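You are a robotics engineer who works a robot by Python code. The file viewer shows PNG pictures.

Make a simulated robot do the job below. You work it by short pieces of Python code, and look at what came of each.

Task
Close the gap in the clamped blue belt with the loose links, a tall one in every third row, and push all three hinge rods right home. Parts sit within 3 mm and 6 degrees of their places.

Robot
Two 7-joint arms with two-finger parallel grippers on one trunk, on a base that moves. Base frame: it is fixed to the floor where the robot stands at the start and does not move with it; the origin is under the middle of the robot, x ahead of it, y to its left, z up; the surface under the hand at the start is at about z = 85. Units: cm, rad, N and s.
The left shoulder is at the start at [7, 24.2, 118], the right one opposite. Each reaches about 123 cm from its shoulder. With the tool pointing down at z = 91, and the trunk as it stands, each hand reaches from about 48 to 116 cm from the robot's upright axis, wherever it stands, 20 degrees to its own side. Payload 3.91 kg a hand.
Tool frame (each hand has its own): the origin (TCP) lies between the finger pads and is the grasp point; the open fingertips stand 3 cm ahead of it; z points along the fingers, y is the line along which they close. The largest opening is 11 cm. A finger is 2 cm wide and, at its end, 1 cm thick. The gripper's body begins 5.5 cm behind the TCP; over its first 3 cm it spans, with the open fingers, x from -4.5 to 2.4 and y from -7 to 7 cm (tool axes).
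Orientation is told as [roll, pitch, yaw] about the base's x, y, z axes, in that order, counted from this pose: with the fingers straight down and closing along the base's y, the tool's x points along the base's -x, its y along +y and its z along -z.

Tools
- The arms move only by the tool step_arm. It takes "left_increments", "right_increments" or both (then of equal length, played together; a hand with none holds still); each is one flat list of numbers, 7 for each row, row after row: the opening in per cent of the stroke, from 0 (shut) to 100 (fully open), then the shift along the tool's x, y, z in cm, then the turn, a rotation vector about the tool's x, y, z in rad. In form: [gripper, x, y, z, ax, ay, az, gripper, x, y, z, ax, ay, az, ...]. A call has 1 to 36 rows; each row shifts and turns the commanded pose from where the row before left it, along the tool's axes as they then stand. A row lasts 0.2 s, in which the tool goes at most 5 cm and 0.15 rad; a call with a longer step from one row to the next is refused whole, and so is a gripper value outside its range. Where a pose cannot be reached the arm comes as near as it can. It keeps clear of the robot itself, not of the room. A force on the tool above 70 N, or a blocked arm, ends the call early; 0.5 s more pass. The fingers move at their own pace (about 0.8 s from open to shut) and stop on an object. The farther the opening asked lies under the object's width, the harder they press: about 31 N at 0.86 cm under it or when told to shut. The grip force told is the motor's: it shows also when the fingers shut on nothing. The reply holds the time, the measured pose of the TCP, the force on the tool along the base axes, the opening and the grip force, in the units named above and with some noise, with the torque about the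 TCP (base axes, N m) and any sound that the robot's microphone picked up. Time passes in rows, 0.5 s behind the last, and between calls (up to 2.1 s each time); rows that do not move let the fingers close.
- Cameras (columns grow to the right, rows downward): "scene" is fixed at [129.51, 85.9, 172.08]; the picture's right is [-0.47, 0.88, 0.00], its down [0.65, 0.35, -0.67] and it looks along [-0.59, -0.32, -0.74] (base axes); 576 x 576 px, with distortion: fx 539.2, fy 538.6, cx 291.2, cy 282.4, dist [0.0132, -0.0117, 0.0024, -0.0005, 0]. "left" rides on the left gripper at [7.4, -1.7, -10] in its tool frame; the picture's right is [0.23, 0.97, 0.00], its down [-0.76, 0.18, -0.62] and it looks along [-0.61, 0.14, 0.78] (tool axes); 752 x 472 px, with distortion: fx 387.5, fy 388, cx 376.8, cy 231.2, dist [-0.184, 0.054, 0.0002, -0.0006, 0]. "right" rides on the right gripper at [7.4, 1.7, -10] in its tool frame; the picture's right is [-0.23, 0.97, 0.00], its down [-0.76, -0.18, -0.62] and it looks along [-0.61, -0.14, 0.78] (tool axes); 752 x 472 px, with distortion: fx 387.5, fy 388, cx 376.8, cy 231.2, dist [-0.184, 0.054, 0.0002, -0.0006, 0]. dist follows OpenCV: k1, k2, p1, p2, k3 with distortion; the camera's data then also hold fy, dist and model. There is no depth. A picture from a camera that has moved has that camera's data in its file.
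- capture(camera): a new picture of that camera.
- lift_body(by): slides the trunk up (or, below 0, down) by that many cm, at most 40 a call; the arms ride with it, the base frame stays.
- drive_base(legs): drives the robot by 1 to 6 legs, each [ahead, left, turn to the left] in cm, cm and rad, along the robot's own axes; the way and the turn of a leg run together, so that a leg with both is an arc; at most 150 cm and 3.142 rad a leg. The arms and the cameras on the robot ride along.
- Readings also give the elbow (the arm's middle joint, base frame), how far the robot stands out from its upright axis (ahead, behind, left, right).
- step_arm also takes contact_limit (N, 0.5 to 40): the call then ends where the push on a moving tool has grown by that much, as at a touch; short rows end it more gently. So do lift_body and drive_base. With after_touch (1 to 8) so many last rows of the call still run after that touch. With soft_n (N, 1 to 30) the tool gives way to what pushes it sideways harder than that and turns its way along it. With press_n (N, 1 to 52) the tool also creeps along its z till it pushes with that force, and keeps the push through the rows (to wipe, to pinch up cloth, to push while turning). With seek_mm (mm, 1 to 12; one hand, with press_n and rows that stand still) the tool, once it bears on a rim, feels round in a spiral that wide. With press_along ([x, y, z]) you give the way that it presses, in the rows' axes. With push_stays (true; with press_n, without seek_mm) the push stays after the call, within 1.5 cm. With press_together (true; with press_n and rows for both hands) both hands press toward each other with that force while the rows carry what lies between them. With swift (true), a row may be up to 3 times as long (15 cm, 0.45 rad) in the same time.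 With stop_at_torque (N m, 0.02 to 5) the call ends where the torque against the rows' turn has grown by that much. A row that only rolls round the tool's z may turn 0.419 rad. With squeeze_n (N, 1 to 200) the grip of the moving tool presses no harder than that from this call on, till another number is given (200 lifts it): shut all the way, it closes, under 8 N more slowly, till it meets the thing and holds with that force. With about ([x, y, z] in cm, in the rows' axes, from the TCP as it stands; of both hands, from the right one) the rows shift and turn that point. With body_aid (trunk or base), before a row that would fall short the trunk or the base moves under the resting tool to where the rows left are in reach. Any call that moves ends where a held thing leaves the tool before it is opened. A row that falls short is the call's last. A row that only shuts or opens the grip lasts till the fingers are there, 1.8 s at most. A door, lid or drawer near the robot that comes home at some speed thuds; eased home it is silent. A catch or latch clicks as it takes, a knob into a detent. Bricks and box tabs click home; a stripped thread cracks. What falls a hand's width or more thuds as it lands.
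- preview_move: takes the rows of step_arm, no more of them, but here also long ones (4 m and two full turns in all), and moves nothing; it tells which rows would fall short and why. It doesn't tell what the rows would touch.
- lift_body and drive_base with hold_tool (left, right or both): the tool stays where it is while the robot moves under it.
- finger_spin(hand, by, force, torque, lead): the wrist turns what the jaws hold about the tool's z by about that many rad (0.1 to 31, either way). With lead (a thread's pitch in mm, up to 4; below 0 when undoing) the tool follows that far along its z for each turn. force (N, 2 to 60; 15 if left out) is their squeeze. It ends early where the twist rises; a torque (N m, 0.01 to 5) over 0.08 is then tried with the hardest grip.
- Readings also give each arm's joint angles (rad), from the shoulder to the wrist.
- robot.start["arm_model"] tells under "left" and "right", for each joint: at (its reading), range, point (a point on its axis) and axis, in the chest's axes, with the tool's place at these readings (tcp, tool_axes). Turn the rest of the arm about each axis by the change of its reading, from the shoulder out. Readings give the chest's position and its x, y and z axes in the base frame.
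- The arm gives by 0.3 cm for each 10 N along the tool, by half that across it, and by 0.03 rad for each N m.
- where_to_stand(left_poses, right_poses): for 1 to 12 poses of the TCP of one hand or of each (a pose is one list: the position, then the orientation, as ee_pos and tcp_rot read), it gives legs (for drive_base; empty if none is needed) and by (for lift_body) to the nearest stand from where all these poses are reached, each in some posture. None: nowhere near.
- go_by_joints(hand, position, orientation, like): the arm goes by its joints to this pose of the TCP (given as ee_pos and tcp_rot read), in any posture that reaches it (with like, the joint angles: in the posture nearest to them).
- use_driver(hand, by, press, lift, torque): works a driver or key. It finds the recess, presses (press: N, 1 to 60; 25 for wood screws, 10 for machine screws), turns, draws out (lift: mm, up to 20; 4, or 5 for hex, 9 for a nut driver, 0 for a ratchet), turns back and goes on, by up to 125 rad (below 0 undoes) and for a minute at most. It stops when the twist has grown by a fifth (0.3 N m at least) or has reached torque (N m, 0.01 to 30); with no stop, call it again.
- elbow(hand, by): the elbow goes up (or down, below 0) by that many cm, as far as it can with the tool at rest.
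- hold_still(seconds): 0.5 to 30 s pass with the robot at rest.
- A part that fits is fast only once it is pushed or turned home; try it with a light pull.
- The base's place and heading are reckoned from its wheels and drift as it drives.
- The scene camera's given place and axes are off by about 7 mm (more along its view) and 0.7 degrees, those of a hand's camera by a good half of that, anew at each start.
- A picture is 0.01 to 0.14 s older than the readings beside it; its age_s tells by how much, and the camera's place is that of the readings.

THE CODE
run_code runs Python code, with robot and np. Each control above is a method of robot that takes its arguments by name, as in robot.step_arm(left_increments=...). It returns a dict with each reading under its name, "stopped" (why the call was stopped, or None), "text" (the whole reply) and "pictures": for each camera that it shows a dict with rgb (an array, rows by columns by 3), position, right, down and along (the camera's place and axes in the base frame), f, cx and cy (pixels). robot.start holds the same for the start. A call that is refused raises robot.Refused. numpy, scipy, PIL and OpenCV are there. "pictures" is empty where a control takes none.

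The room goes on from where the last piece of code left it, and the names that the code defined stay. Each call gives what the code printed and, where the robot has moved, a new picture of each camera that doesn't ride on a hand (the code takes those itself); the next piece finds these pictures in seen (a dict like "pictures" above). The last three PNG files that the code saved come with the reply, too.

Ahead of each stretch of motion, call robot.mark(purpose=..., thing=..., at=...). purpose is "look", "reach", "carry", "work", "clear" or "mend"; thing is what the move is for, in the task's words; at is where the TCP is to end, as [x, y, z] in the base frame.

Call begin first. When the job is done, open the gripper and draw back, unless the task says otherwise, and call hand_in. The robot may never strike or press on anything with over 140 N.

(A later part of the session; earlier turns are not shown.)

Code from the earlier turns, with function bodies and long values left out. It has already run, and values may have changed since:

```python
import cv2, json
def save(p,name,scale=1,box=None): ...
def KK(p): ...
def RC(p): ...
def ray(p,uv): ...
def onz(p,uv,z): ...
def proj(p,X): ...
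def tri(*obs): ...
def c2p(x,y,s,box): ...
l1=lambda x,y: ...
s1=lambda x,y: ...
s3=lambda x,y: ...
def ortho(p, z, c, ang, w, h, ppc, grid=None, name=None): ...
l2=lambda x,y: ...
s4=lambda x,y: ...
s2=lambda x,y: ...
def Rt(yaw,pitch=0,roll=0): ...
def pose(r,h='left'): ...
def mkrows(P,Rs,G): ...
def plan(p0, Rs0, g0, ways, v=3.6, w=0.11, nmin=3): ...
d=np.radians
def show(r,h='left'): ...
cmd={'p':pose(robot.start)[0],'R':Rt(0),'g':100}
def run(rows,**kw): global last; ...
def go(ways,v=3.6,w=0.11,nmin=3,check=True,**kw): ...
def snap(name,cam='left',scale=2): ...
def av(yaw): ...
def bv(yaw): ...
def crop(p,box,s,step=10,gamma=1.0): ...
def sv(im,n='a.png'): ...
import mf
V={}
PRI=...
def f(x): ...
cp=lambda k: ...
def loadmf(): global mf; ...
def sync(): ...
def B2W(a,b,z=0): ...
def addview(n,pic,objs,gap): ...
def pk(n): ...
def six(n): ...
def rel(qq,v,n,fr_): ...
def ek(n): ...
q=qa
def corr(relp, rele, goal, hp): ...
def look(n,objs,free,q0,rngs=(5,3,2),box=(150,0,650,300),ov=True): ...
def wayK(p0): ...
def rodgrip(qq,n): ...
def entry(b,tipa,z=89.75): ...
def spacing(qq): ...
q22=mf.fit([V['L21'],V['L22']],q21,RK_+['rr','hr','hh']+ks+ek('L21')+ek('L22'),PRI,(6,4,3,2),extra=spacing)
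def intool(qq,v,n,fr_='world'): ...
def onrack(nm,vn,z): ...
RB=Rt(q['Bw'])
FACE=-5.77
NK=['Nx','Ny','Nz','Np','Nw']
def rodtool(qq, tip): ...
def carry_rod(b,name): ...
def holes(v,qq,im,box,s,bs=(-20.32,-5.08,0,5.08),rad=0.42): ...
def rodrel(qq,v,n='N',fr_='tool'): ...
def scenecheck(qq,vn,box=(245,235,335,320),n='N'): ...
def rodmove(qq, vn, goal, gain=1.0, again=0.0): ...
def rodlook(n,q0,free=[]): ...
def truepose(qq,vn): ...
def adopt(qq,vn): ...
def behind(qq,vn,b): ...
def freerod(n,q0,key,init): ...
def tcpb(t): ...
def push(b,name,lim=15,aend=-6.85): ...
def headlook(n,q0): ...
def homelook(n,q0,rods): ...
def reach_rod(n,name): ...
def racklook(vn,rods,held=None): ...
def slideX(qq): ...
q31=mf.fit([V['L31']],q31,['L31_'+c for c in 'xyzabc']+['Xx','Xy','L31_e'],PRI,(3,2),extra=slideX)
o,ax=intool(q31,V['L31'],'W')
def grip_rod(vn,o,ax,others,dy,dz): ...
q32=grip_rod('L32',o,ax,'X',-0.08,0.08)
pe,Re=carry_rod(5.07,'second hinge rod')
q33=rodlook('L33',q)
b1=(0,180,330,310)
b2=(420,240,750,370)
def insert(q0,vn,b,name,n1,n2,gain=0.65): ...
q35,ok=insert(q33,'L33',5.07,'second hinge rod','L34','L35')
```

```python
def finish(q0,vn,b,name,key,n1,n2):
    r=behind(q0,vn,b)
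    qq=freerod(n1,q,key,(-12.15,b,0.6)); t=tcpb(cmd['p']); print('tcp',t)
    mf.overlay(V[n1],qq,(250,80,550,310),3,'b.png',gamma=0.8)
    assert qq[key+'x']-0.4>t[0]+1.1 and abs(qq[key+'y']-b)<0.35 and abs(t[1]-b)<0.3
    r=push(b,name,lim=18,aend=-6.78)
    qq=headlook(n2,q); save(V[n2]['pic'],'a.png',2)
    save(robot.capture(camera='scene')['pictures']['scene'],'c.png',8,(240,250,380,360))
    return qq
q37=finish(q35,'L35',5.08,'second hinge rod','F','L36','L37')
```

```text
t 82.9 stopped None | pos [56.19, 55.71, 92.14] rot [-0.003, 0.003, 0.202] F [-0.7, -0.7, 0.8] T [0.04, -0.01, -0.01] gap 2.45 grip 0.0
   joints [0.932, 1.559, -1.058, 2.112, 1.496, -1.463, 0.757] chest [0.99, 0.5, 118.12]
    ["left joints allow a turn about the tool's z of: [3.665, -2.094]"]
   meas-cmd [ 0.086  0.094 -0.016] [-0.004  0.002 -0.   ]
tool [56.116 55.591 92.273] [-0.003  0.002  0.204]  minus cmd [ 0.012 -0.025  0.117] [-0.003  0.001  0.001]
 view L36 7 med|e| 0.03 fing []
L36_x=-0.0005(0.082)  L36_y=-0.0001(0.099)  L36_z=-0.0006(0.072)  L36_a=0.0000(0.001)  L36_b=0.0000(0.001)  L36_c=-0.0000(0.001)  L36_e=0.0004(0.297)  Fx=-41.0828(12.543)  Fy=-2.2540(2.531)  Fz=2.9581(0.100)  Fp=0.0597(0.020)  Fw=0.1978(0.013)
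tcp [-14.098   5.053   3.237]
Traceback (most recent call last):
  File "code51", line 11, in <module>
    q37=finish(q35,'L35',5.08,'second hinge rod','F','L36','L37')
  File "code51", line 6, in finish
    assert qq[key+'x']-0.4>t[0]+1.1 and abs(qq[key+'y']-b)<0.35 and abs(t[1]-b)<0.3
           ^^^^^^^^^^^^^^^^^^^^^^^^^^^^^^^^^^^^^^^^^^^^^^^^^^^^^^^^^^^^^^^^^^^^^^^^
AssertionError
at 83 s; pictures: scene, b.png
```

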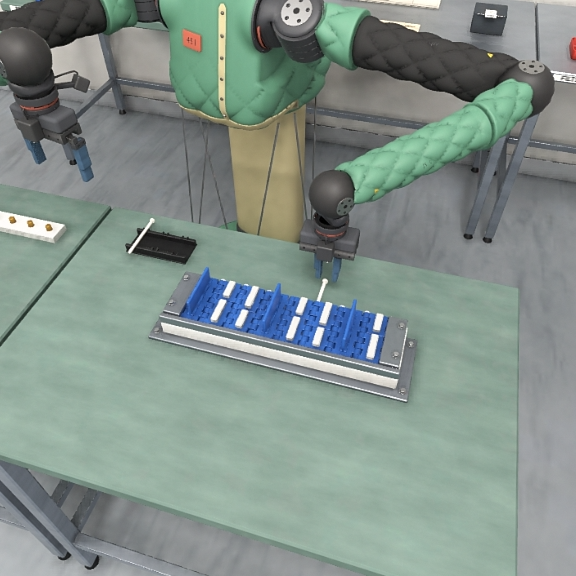

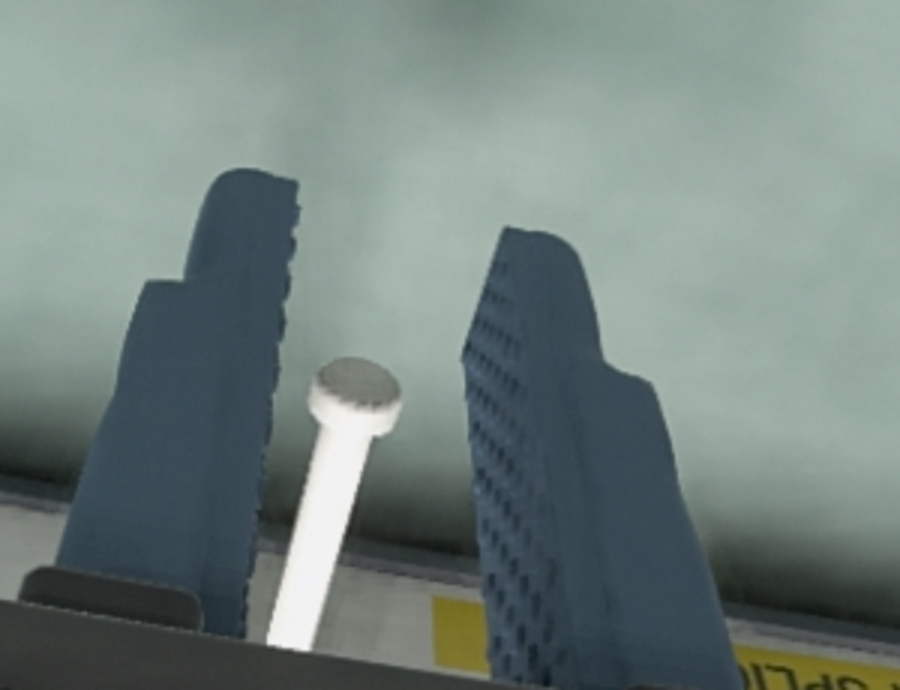

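```python
def finish2(b,name,n2):
    r=push(b,name,lim=20,aend=-6.8)
    qq=headlook(n2,q); save(V[n2]['pic'],'a.png',2)
    save(robot.capture(camera='scene')['pictures']['scene'],'c.png',8,(240,250,380,360))
    return qq
q37=finish2(5.08,'second hinge rod','L37')
```

```text
t 87.7 stopped None | pos [62.92, 57.08, 92.11] rot [-0.002, 0.012, 0.202] F [-13.9, -6.1, -2.8] T [-0.1, 0.32, -0.03] gap 0.0 grip 21.6
   joints [1.08, 1.443, -1.155, 1.957, 1.491, -1.529, 0.703] chest [0.88, 0.45, 117.64]
    ["left joints allow a turn about the tool's z of: [3.665, -2.269]"]
   meas-cmd [-0.339 -0.005 -0.066] [-0.004  0.011 -0.   ]
tcp in belt [-7.133  5.144  3.074] force in belt [-14.843  -3.18   -2.8  ]
tool [62.795 56.948 91.955] [-0.002  0.008  0.202]  minus cmd [-0.464 -0.136 -0.221] [-0.004  0.008 -0.001]
 view L37 109 med|e| 0.15 fing []
L37_x=-0.0224(0.016)  L37_y=0.0413(0.016)  L37_z=0.1136(0.022)  L37_a=-0.0004(0.001)  L37_b=-0.0002(0.001)  L37_c=0.0005(0.001)  L37_e=-0.1909(0.195)
tcp in belt (picture) [-7.296  5.085  3.032]
at 88 s; pictures: scene, a.png, c.png
```

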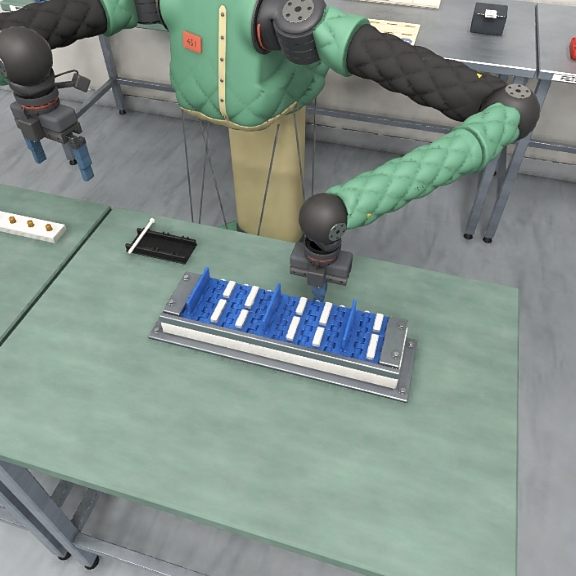

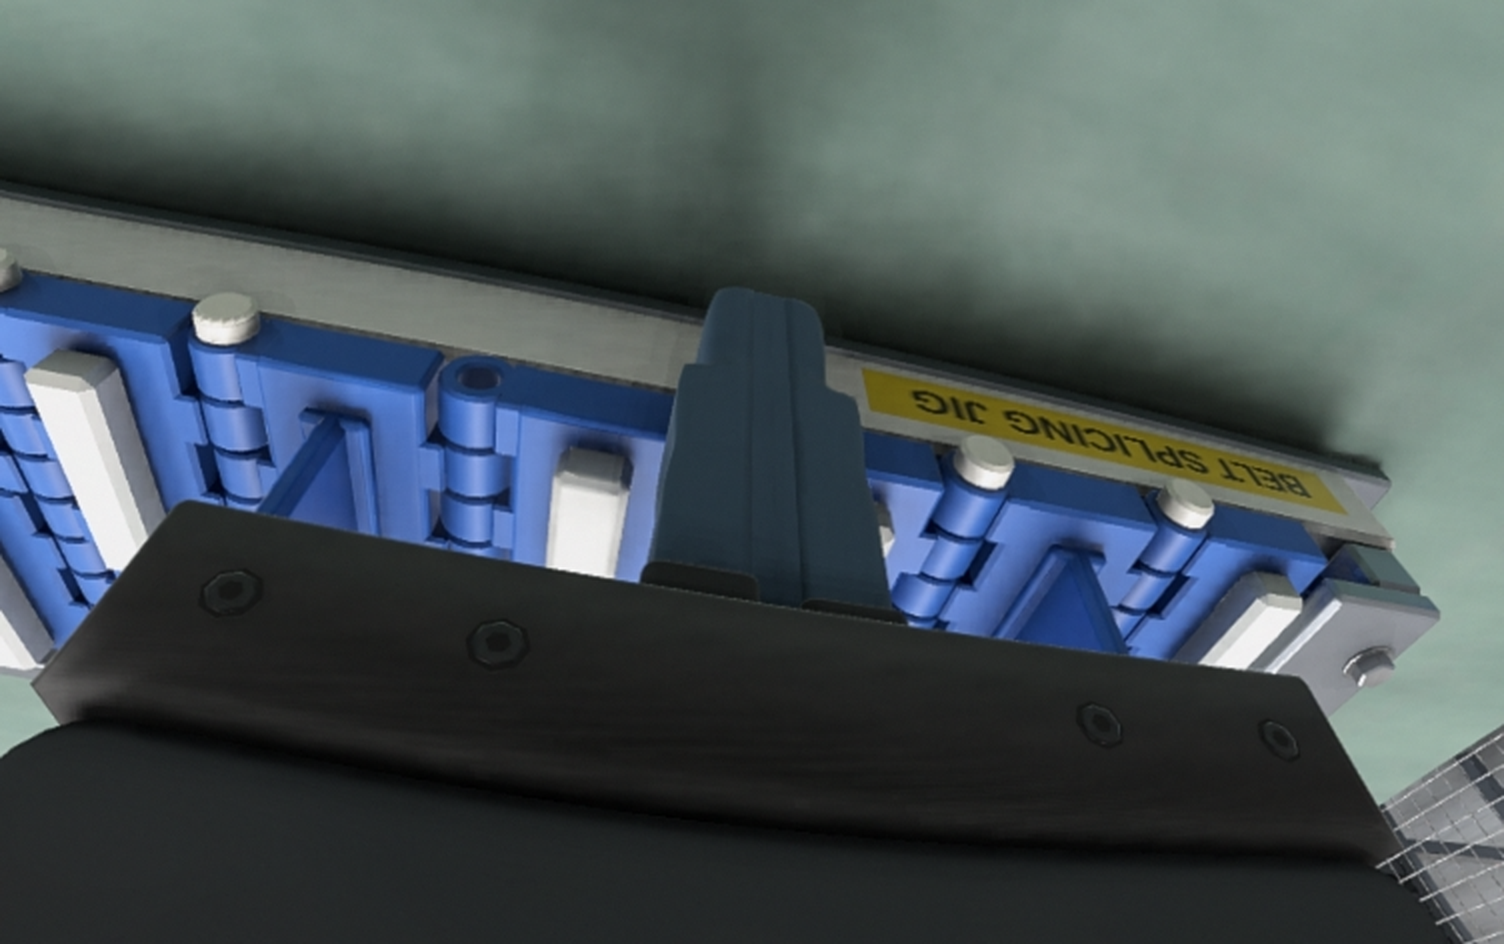

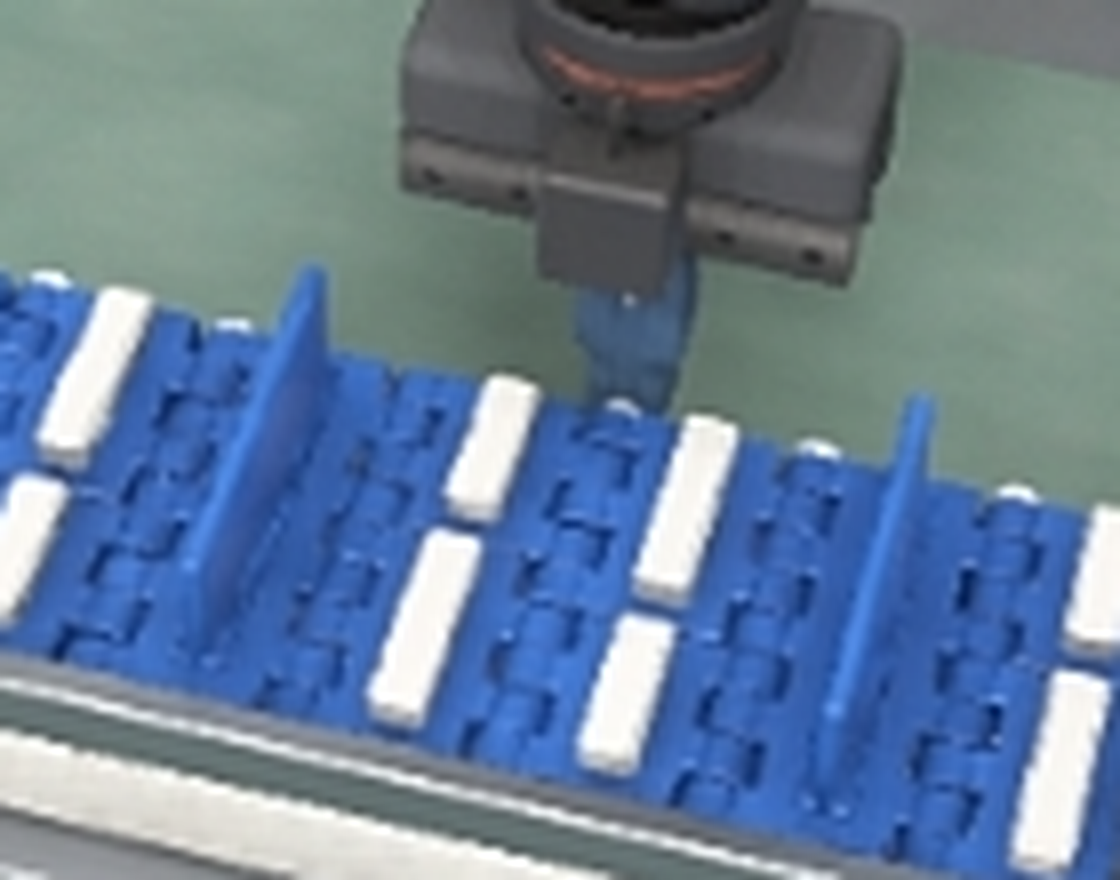

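```python
cmd['p'],cmd['R']=B2W(-6.8,5.08,q['Bz']+3.1),RB
pg,Rg=rodgrip(q,'X')
robot.mark(purpose='reach',thing='third hinge rod',at=[float(x) for x in pg])
go([(B2W(-9.0,4.8,q['Bz']+3.6),RB,6),(B2W(-14.5,-16,95.5),Rt(q['Bw'],d(-10)),30),(pg+[-0.1,0.6,3.0],Rg,30),(pg,Rg,27)],v=3.2)
q38,o,ax=racklook('L38','X')
```

```text
t 92.5 stopped None | pos [62.05, 10.79, 89.35] rot [0.002, -0.26, 0.203] F [0.6, 0.3, -0.3] T [0.02, -0.01, -0.06] gap 3.02 grip 0.0
   joints [1.101, 0.733, -1.264, 2.238, 1.011, -1.775, 1.574] chest [1.13, 0.2, 118.05]
    ["left joints allow a turn about the tool's z of: [4.712, -1.571]"]
   meas-cmd [ 0.131 -0.008 -0.078] [0.002 0.002 0.002]
tool [61.92  10.862 89.346] [ 0.003 -0.26   0.206]  minus cmd [ 0.001  0.065 -0.083] [0.002 0.002 0.006]
 view L38 84 med|e| 0.10 fing []
L38_x=0.1267(0.040)  L38_y=0.0069(0.023)  L38_z=0.0659(0.081)  L38_a=-0.0000(0.001)  L38_b=0.0001(0.001)  L38_c=-0.0006(0.001)  L38_e=-0.0265(0.137)
[-4.813 -0.028 -0.902] [ 0.966 -0.005 -0.257] at fingers [ 0.    -0.053 -2.181]
at 93 s; pictures: scene, a.png
```

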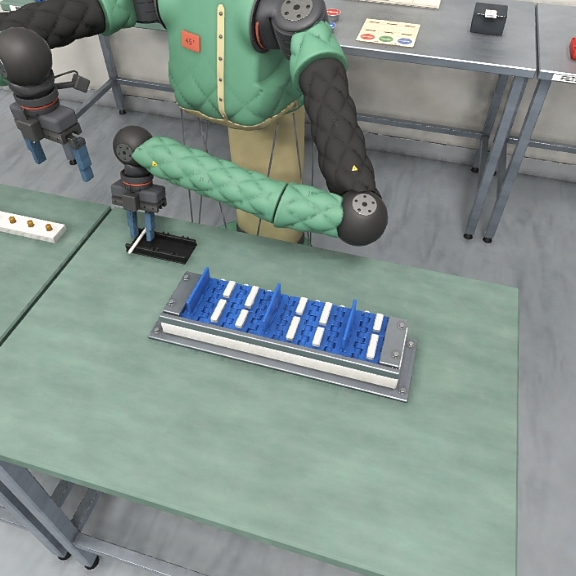

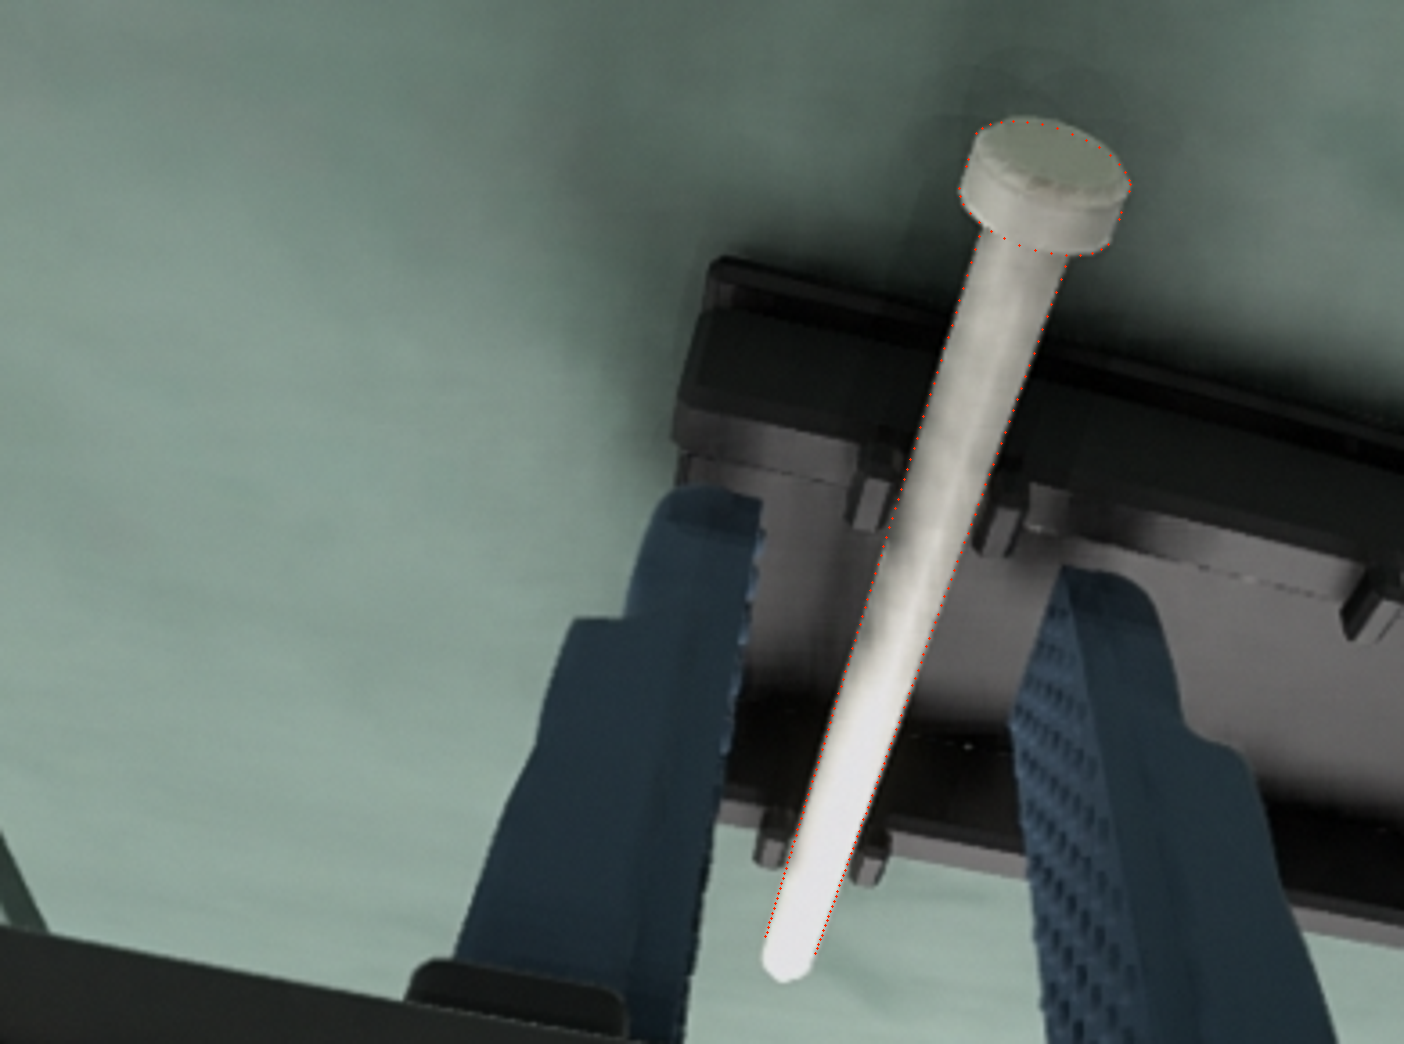

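```python
from scipy.ndimage import map_coordinates as mc
def applen(qq,vn,n):
    v=V[vn]; o_,Rc=mf.campose(v,qq); t,R=mf.opose(qq,v,n,'world'); s=np.arange(10.6,13,0.02)
    u=mf.pj(v['pic'],o_,Rc,t+s[:,None]*R[:,0]); pr=mc(v['red'],[u[:,1],u[:,0]],order=1); h=(pr[:10].mean()+pr[-10:].mean())/2
    i=np.argmax(pr<h); return s[i],u[i]
for qq,vn,n in [(q22,'L22','U'),(q31,'L31','W'),(q31,'L31','X'),(q22,'L22','W'),(q38,'L38','X')]: print(vn,n,applen(qq,vn,n))
La=np.mean([applen(q22,'L22','U')[0],applen(q31,'L31','W')[0]]); ut=applen(q38,'L38','X')[1]
def tipc(qq):
    v=V['L38']; t,R=mf.opose(qq,v,'X','world'); return [(mf.pj(v['pic'],*mf.campose(v,qq),t+La*R[:,0])[0][1]-ut[1])/0.3]
q38=mf.fit([V['L38']],q38,['L38_'+c for c in 'xyzabc']+['L38_e'],PRI,(2,2),extra=tipc)
o,ax=intool(q38,V['L38'],'X'); print(o,ax,'at fingers',o-ax*o[0]/ax[0])
q39=grip_rod('L39',o,ax,'',-0.03,0.0)
# shift of the rack in the picture, between open and shut
def shift(A,B,box):
    a=cv2.cvtColor(A['rgb'],cv2.COLOR_RGB2GRAY).astype(np.float32); b=cv2.cvtColor(B['rgb'],cv2.COLOR_RGB2GRAY).astype(np.float32)
    x0,y0,x1,y1=box; T=cv2.resize(a[y0:y1,x0:x1],None,fx=8,fy=8,interpolation=cv2.INTER_CUBIC); I=cv2.resize(b[y0-6:y1+6,x0-6:x1+6],None,fx=8,fy=8,interpolation=cv2.INTER_CUBIC)
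    m=cv2.matchTemplate(I,T,cv2.TM_CCOEFF_NORMED); _,s_,_,l=cv2.minMaxLoc(m); return np.array(l)/8-6,round(s_,3)
for box in [(315,62,350,110),(490,140,540,185),(520,235,570,275),(545,115,600,190)]: print(box,shift(V['L38']['pic'],V['L39']['pic'],box))
```

```text
L22 U (np.float64(11.859999999999973), array([349.129, 270.829]))
L31 W (np.float64(11.859999999999973), array([344.606, 271.49 ]))
L31 X (np.float64(11.859999999999973), array([246.458, 254.322]))
L22 W (np.float64(11.859999999999973), array([251.323, 253.729]))
L38 X (np.float64(11.779999999999974), array([345.772, 272.112]))
 view L38 83 med|e| 0.10 fing []
L38_x=0.1029(0.026)  L38_y=-0.0077(0.012)  L38_z=0.1218(0.032)  L38_a=0.0000(0.001)  L38_b=-0.0001(0.001)  L38_c=-0.0006(0.001)  L38_e=0.0281(0.116)
[-4.802 -0.019 -0.962] [ 0.966 -0.005 -0.257] at fingers [ 0.    -0.043 -2.24 ]
t 93.7 stopped None | pos [62.02, 10.81, 89.32] rot [0.0, -0.257, 0.207] F [0.5, -2.2, 0.8] T [-0.06, -0.05, 0.04] gap 0.54 grip 30.6
   joints [1.1, 0.735, -1.262, 2.239, 1.012, -1.77, 1.574] chest [1.15, 0.17, 118.05]
    ["left joints allow a turn about the tool's z of: [4.712, -1.571]"]
   meas-cmd [ 0.094 -0.023 -0.026] [-0.003  0.002  0.   ]
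tool [61.923 10.831 89.324] [-0.002 -0.257  0.205]  minus cmd [-0.003 -0.002 -0.022] [-0.005  0.002 -0.002]
 view L39 33 med|e| 0.11 fing []
Nx=-4.8521(0.029)  Ny=0.0107(0.018)  Nz=-0.8142(0.101)  Np=0.2574(0.002)  Nw=-0.0049(0.006)  L39_x=-0.0000(0.100)  L39_y=0.0000(0.100)  L39_z=0.0024(0.091)  L39_a=0.0000(0.001)  L39_b=-0.0000(0.001)  L39_c=0.0000(0.001)  L39_e=-0.0081(0.191)
[-4.852  0.011 -0.814] [ 0.967 -0.005 -0.255] at fingers [ 0.    -0.013 -2.091]
(315, 62, 350, 110) (array([-0.25 ,  0.625]), 0.974)
(490, 140, 540, 185) (array([-0.625,  1.25 ]), 0.996)
(520, 235, 570, 275) (array([-0.125,  1.375]), 0.998)
(545, 115, 600, 190) (array([-0.625,  1.25 ]), 0.997)
at 94 s; pictures: scene, a.png
```

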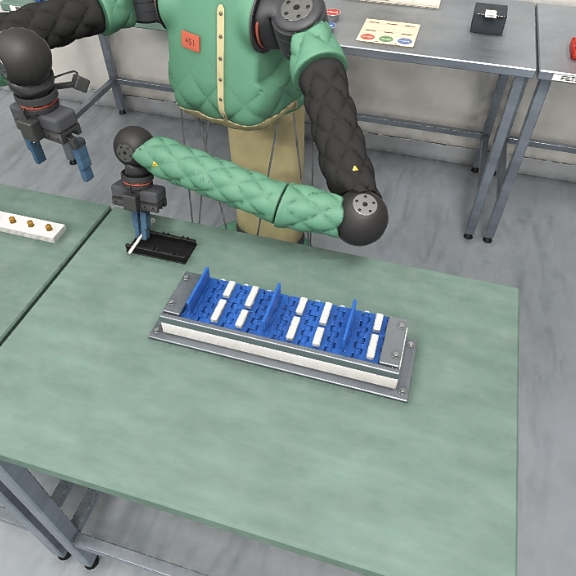

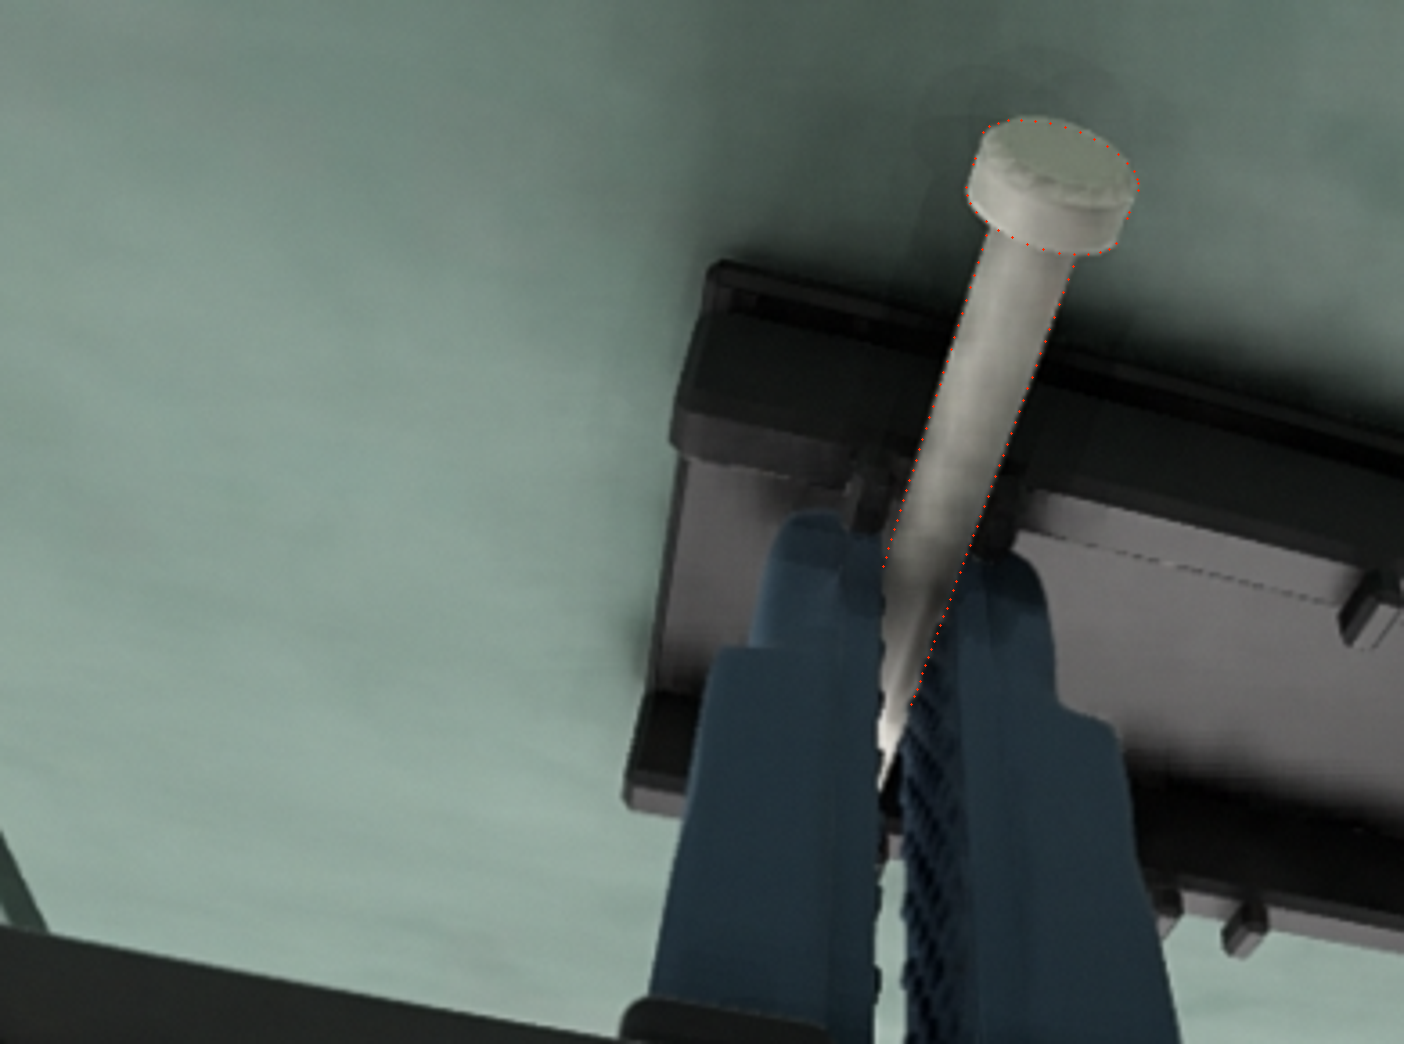

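```python
q39=mf.fit([V['L39']],q39,NK+['L39_e'],{**PRI,'Nz':(-0.93,0.01),'Np':(0.2585,0.001),'Nw':(-0.002,0.003)},(2,2))
q.update({k:q39[k] for k in NK}); cmd['p']=cmd['p']+[0.1,0,0.09]
q.update(Ex=FACE,Ey=-5.08,Ez=0.7,Ep=0,Ew=0,Fx=FACE,Fy=5.08,Fz=0.7,Fp=0,Fw=q['Fw'])
pe,Re=carry_rod(-0.02,'third hinge rod')
q40=rodlook('L40',q)
sv(np.vstack([holes(V['L40'],q40,mf.overlay(V['L40'],q40,b,5.5,gamma=0.7),b,5.5) for b in (b1,b2)]))
mf.overlay(V['L40'],q40,(340,20,470,220),4,'b.png')
sv(scenecheck(q40,'L40',box=(262,238,352,323)),'c.png')
```

```text
view L39 30 med|e| 0.08 fing []
Nx=-4.8211(0.018)  Ny=0.0258(0.007)  Nz=-0.9299(0.010)  Np=0.2585(0.001)  Nw=-0.0024(0.003)  L39_e=0.0637(0.170)
t 98.0 stopped None | pos [57.82, 50.78, 91.96] rot [0.0, -0.263, 0.205] F [0.8, 0.2, 0.0] T [0.0, 0.0, 0.0] gap 0.54 grip 31.1
   joints [0.962, 1.548, -1.112, 2.241, 1.244, -1.299, 0.941] chest [1.02, 0.56, 118.14]
    ["left joints allow a turn about the tool's z of: [3.84, -1.92]"]
   meas-cmd [0.043 0.042 0.042] [ 0.002 -0.004  0.   ]
tool [57.86  50.782 92.134] [ 0.001 -0.264  0.204]  minus cmd [0.083 0.044 0.217] [ 0.003 -0.005  0.   ]
 view L40 132 med|e| 0.12 fing []
L40_x=-0.0478(0.034)  L40_y=-0.0110(0.033)  L40_z=-0.0867(0.028)  L40_a=-0.0009(0.001)  L40_b=0.0000(0.001)  L40_c=0.0005(0.001)  L40_e=0.1311(0.206)
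tip,axis,head [-6.217  0.01   0.919] [1.    0.001 0.005] [-17.817   0.004   0.856]
scene: b-equivalent offset along shaft [(np.float64(6.5), 0.01), (np.float64(7.25), 0.0), (np.float64(8.0), -0.02), (np.float64(8.75), -0.0), (np.float64(9.5), -0.0), (np.float64(10.25), -0.02), (np.float64(11.0), -0.01)] z weight -0.24441396914863092
at 98 s; pictures: scene, a.png, b.png, c.png
```

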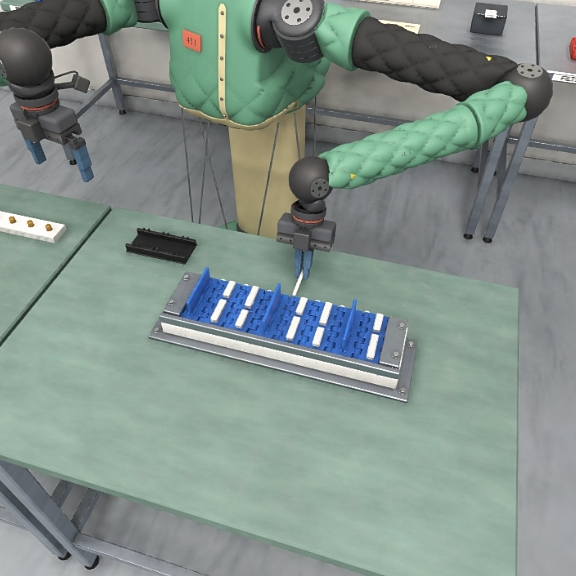

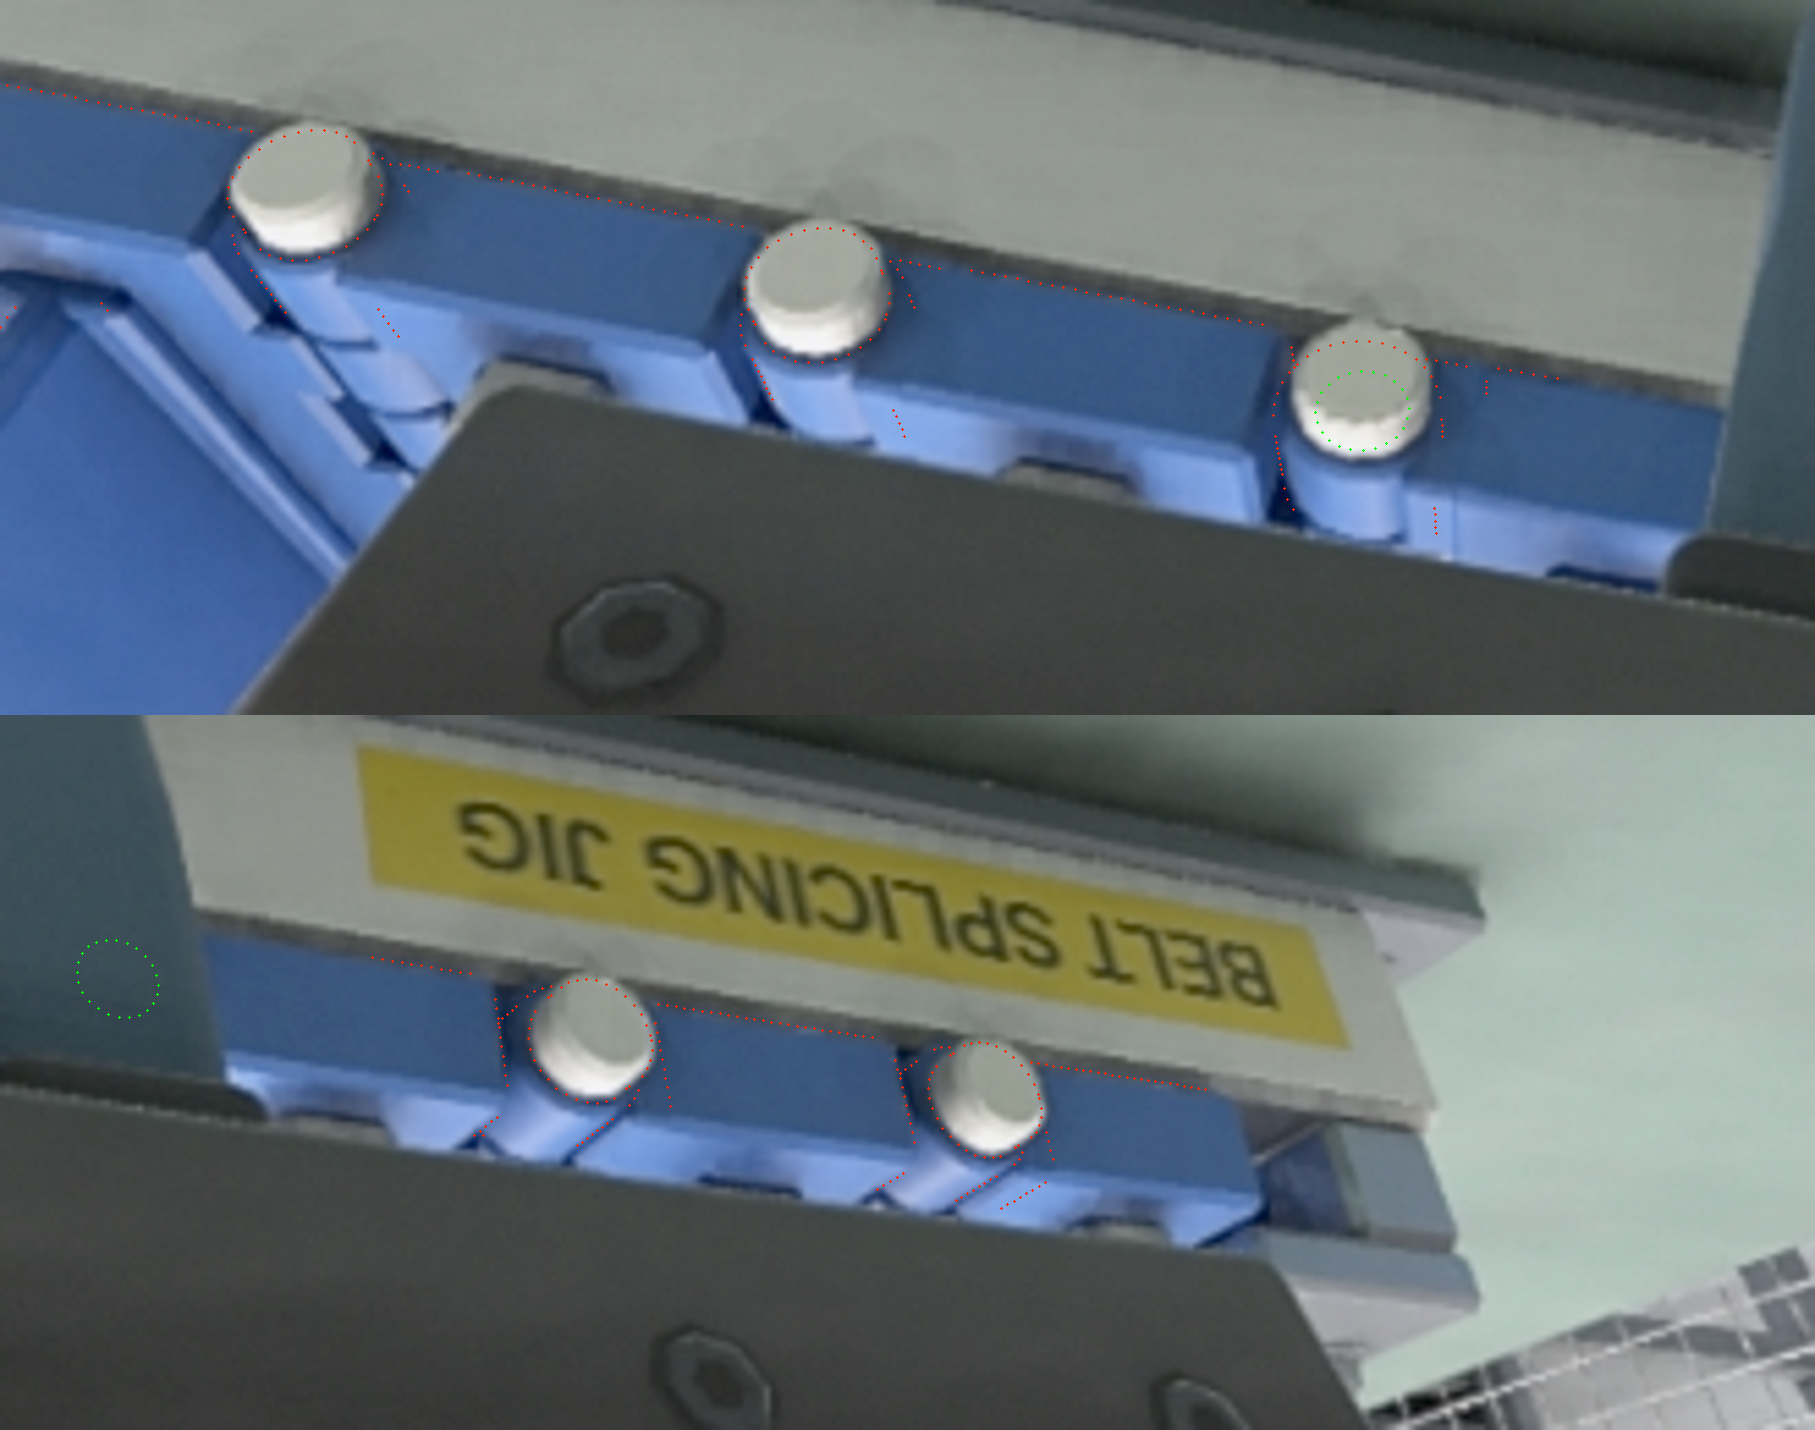

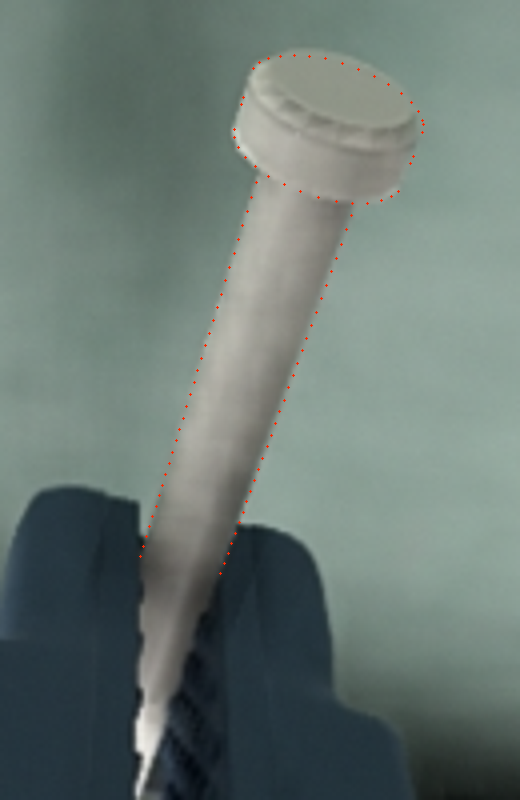

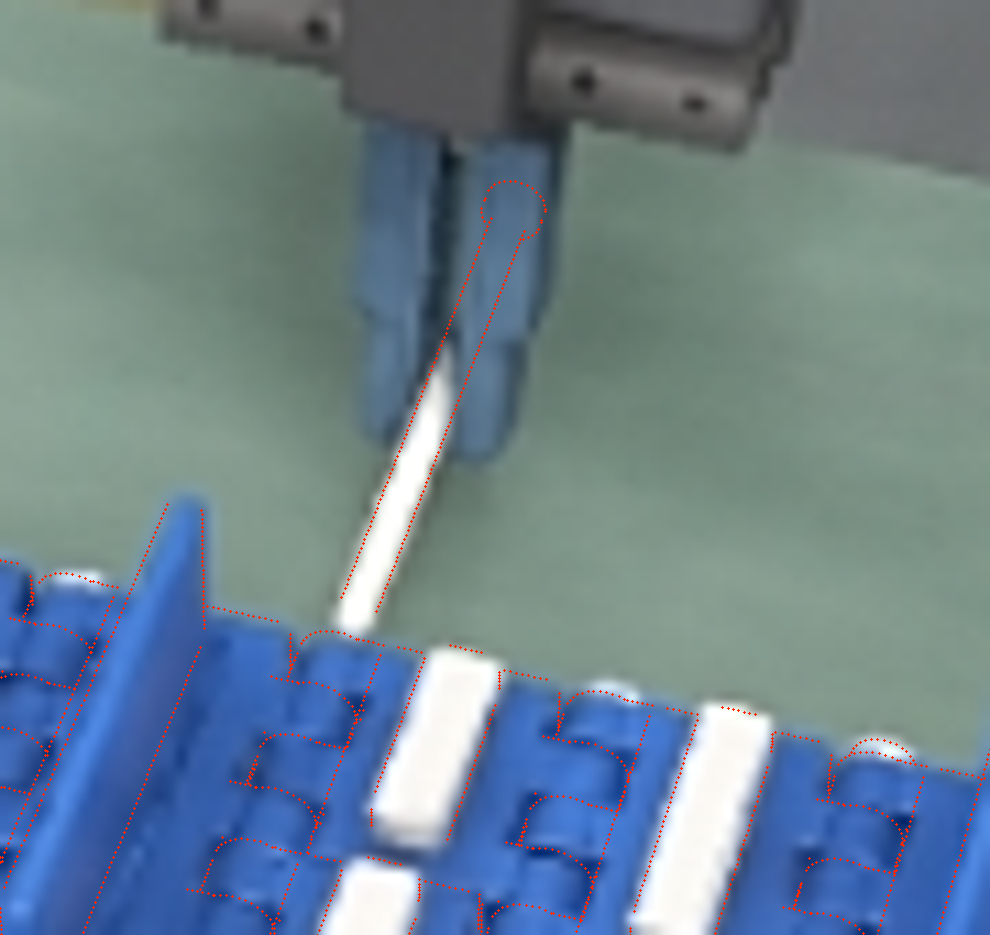

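```python
qd=mf.fit([V['L37']],q37,['Dx','Dy','Dw','Ax','Ay']+['L37_'+c for c in 'xyzabc'],{k:v for k,v in PRI.items() if k not in('Ax','Ay')}|{'Dw':(0,0.01),'Ax':(0,0.1),'Ay':(-2.56,0.1)},(3,2))
bh=float(np.clip(qd['Dy']-2.54-qd['Dw']*2,-0.05,0.05)); print('hole b',bh)
q42,ok=insert(q40,'L40',bh*0.7,'third hinge rod','L41','L42',gain=0.8)
```

```text
view L37 111 med|e| 0.12 fing []
Dx=-3.2166(0.034)  Dy=2.5334(0.030)  Dw=-0.0023(0.009)  Ax=0.0206(0.027)  Ay=-2.5600(0.100)  L37_x=-0.0148(0.018)  L37_y=0.0466(0.024)  L37_z=0.1173(0.021)  L37_a=-0.0006(0.001)  L37_b=-0.0002(0.001)  L37_c=0.0009(0.001)
hole b -0.0020196553363164586
t 99.0 stopped None | pos [58.4, 50.77, 91.99] rot [0.0, -0.263, 0.205] F [0.0, -0.2, -0.6] T [0.01, 0.05, 0.02] gap 0.54 grip 30.6
   joints [0.962, 1.538, -1.11, 2.229, 1.243, -1.3, 0.937] chest [1.01, 0.56, 118.14]
    ["left joints allow a turn about the tool's z of: [3.84, -2.094]"]
   meas-cmd [-0.072 -0.129 -0.013] [-0.001 -0.002  0.   ]
tool [58.421 50.81  91.789] [ 0.002 -0.262  0.203]  minus cmd [-0.051 -0.089 -0.214] [ 0.001 -0.001 -0.001]
 view L41 119 med|e| 0.13 fing []
L41_x=-0.1229(0.036)  L41_y=-0.0044(0.035)  L41_z=0.1547(0.032)  L41_a=-0.0015(0.001)  L41_b=-0.0005(0.001)  L41_c=0.0011(0.001)  L41_e=0.0714(0.211)
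tip,axis,head [-5.737 -0.059  0.805] [ 1.    -0.     0.004] [-17.337  -0.056   0.758]
t 102.2 stopped None | pos [63.5, 51.99, 91.83] rot [0.0, -0.262, 0.205] F [1.0, -0.3, 0.3] T [0.0, 0.01, -0.01] gap 0.54 grip 30.7
   joints [0.974, 1.457, -1.086, 2.117, 1.248, -1.337, 0.881] chest [1.05, 0.56, 118.14]
    ["left joints allow a turn about the tool's z of: [3.84, -2.094]"]
   meas-cmd [0.058 0.091 0.106] [-0.002  0.     0.002]
tool [63.519 51.94  91.787] [ 0.002 -0.264  0.204]  minus cmd [0.077 0.041 0.063] [ 0.001 -0.002  0.002]
 view L42 193 med|e| 0.13 fing []
L42_x=-0.2134(0.017)  L42_y=-0.0275(0.016)  L42_z=-0.0102(0.015)  L42_a=-0.0011(0.001)  L42_b=-0.0000(0.001)  L42_c=0.0009(0.001)  L42_e=-0.0948(0.149)
tip,axis,head [-0.607  0.03   0.648] [1.    0.001 0.005] [-12.207   0.018   0.585]
at 102 s; pictures: scene, a.png
```

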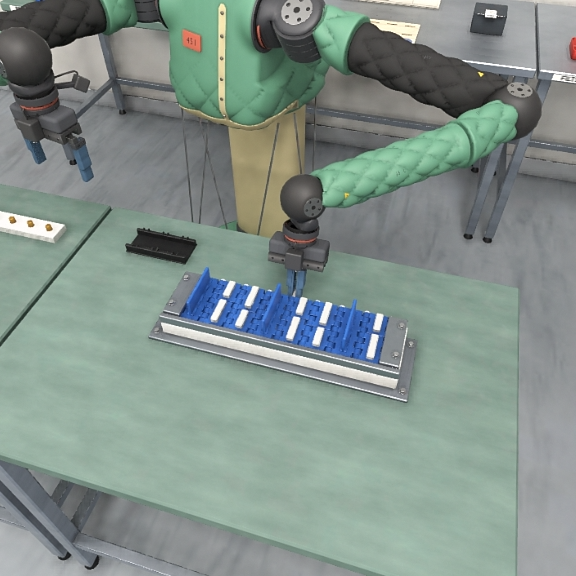

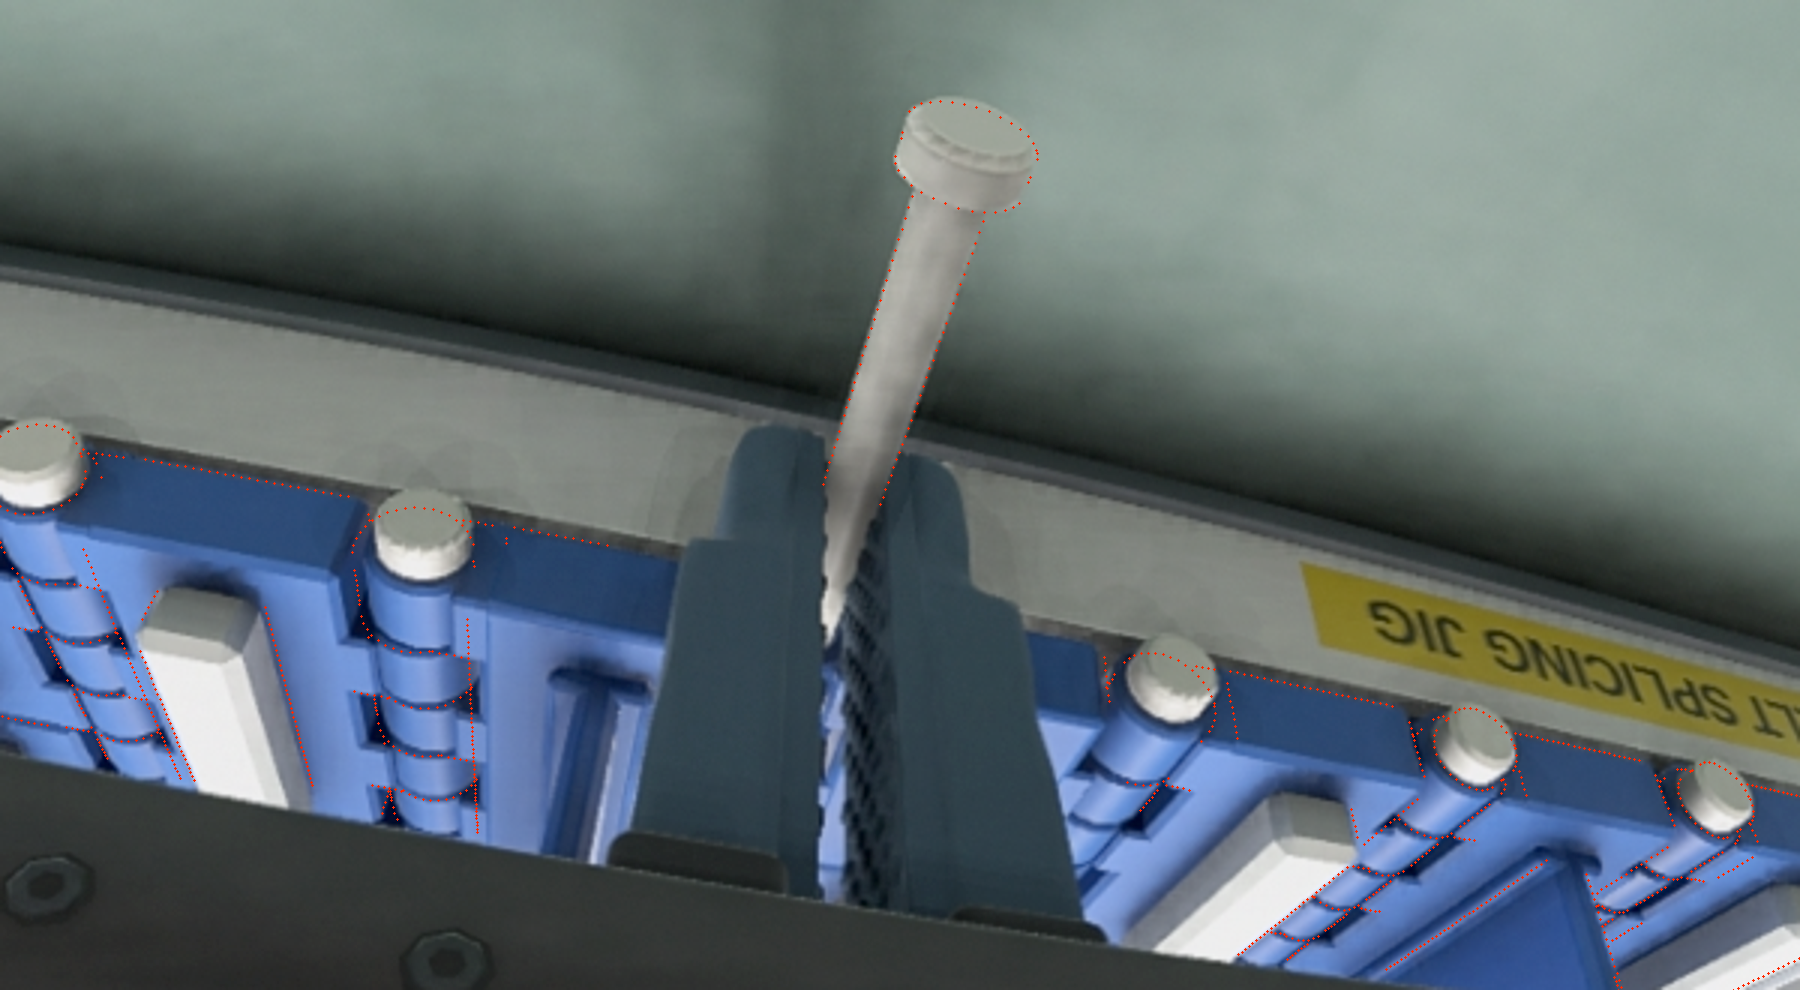

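```python
r=behind(q42,'L42',0.0)
L43=sync(); save(L43,'b.png',3,(250,80,550,310))
g=lambda P:cv2.cvtColor(P['rgb'],cv2.COLOR_RGB2GRAY).astype(np.float32)
T=g(V['L36']['pic'])[195:240,348:390]; m=cv2.matchTemplate(g(L43)[170:265,325:415],T,cv2.TM_CCOEFF_NORMED); _,sc,_,l=cv2.minMaxLoc(m); dx,dy=l[0]-23,l[1]-25
print('head against last time (px)',dx,dy,sc)
if sc>0.8 and abs(dx)<7 and -8<dy<10:
    q44=finish2(0.0,'third hinge rod','L44')
```

```text
t 104.2 stopped None | pos [57.17, 50.72, 92.08] rot [0.0, 0.002, 0.199] F [-0.4, -0.7, 0.5] T [0.0, 0.01, 0.04] gap 2.45 grip 0.1
   joints [0.97, 1.482, -1.073, 2.15, 1.466, -1.511, 0.859] chest [1.02, 0.56, 118.14]
    ["left joints allow a turn about the tool's z of: [3.84, -2.094]"]
   meas-cmd [ 0.144  0.101 -0.076] [-0.     0.002 -0.003]
tool [57.138 50.674 92.17 ] [0.001 0.002 0.198]  minus cmd [0.112 0.055 0.014] [ 0.     0.002 -0.004]
head against last time (px) -1 -8 0.9865553975105286
at 104 s; pictures: scene, b.png
```

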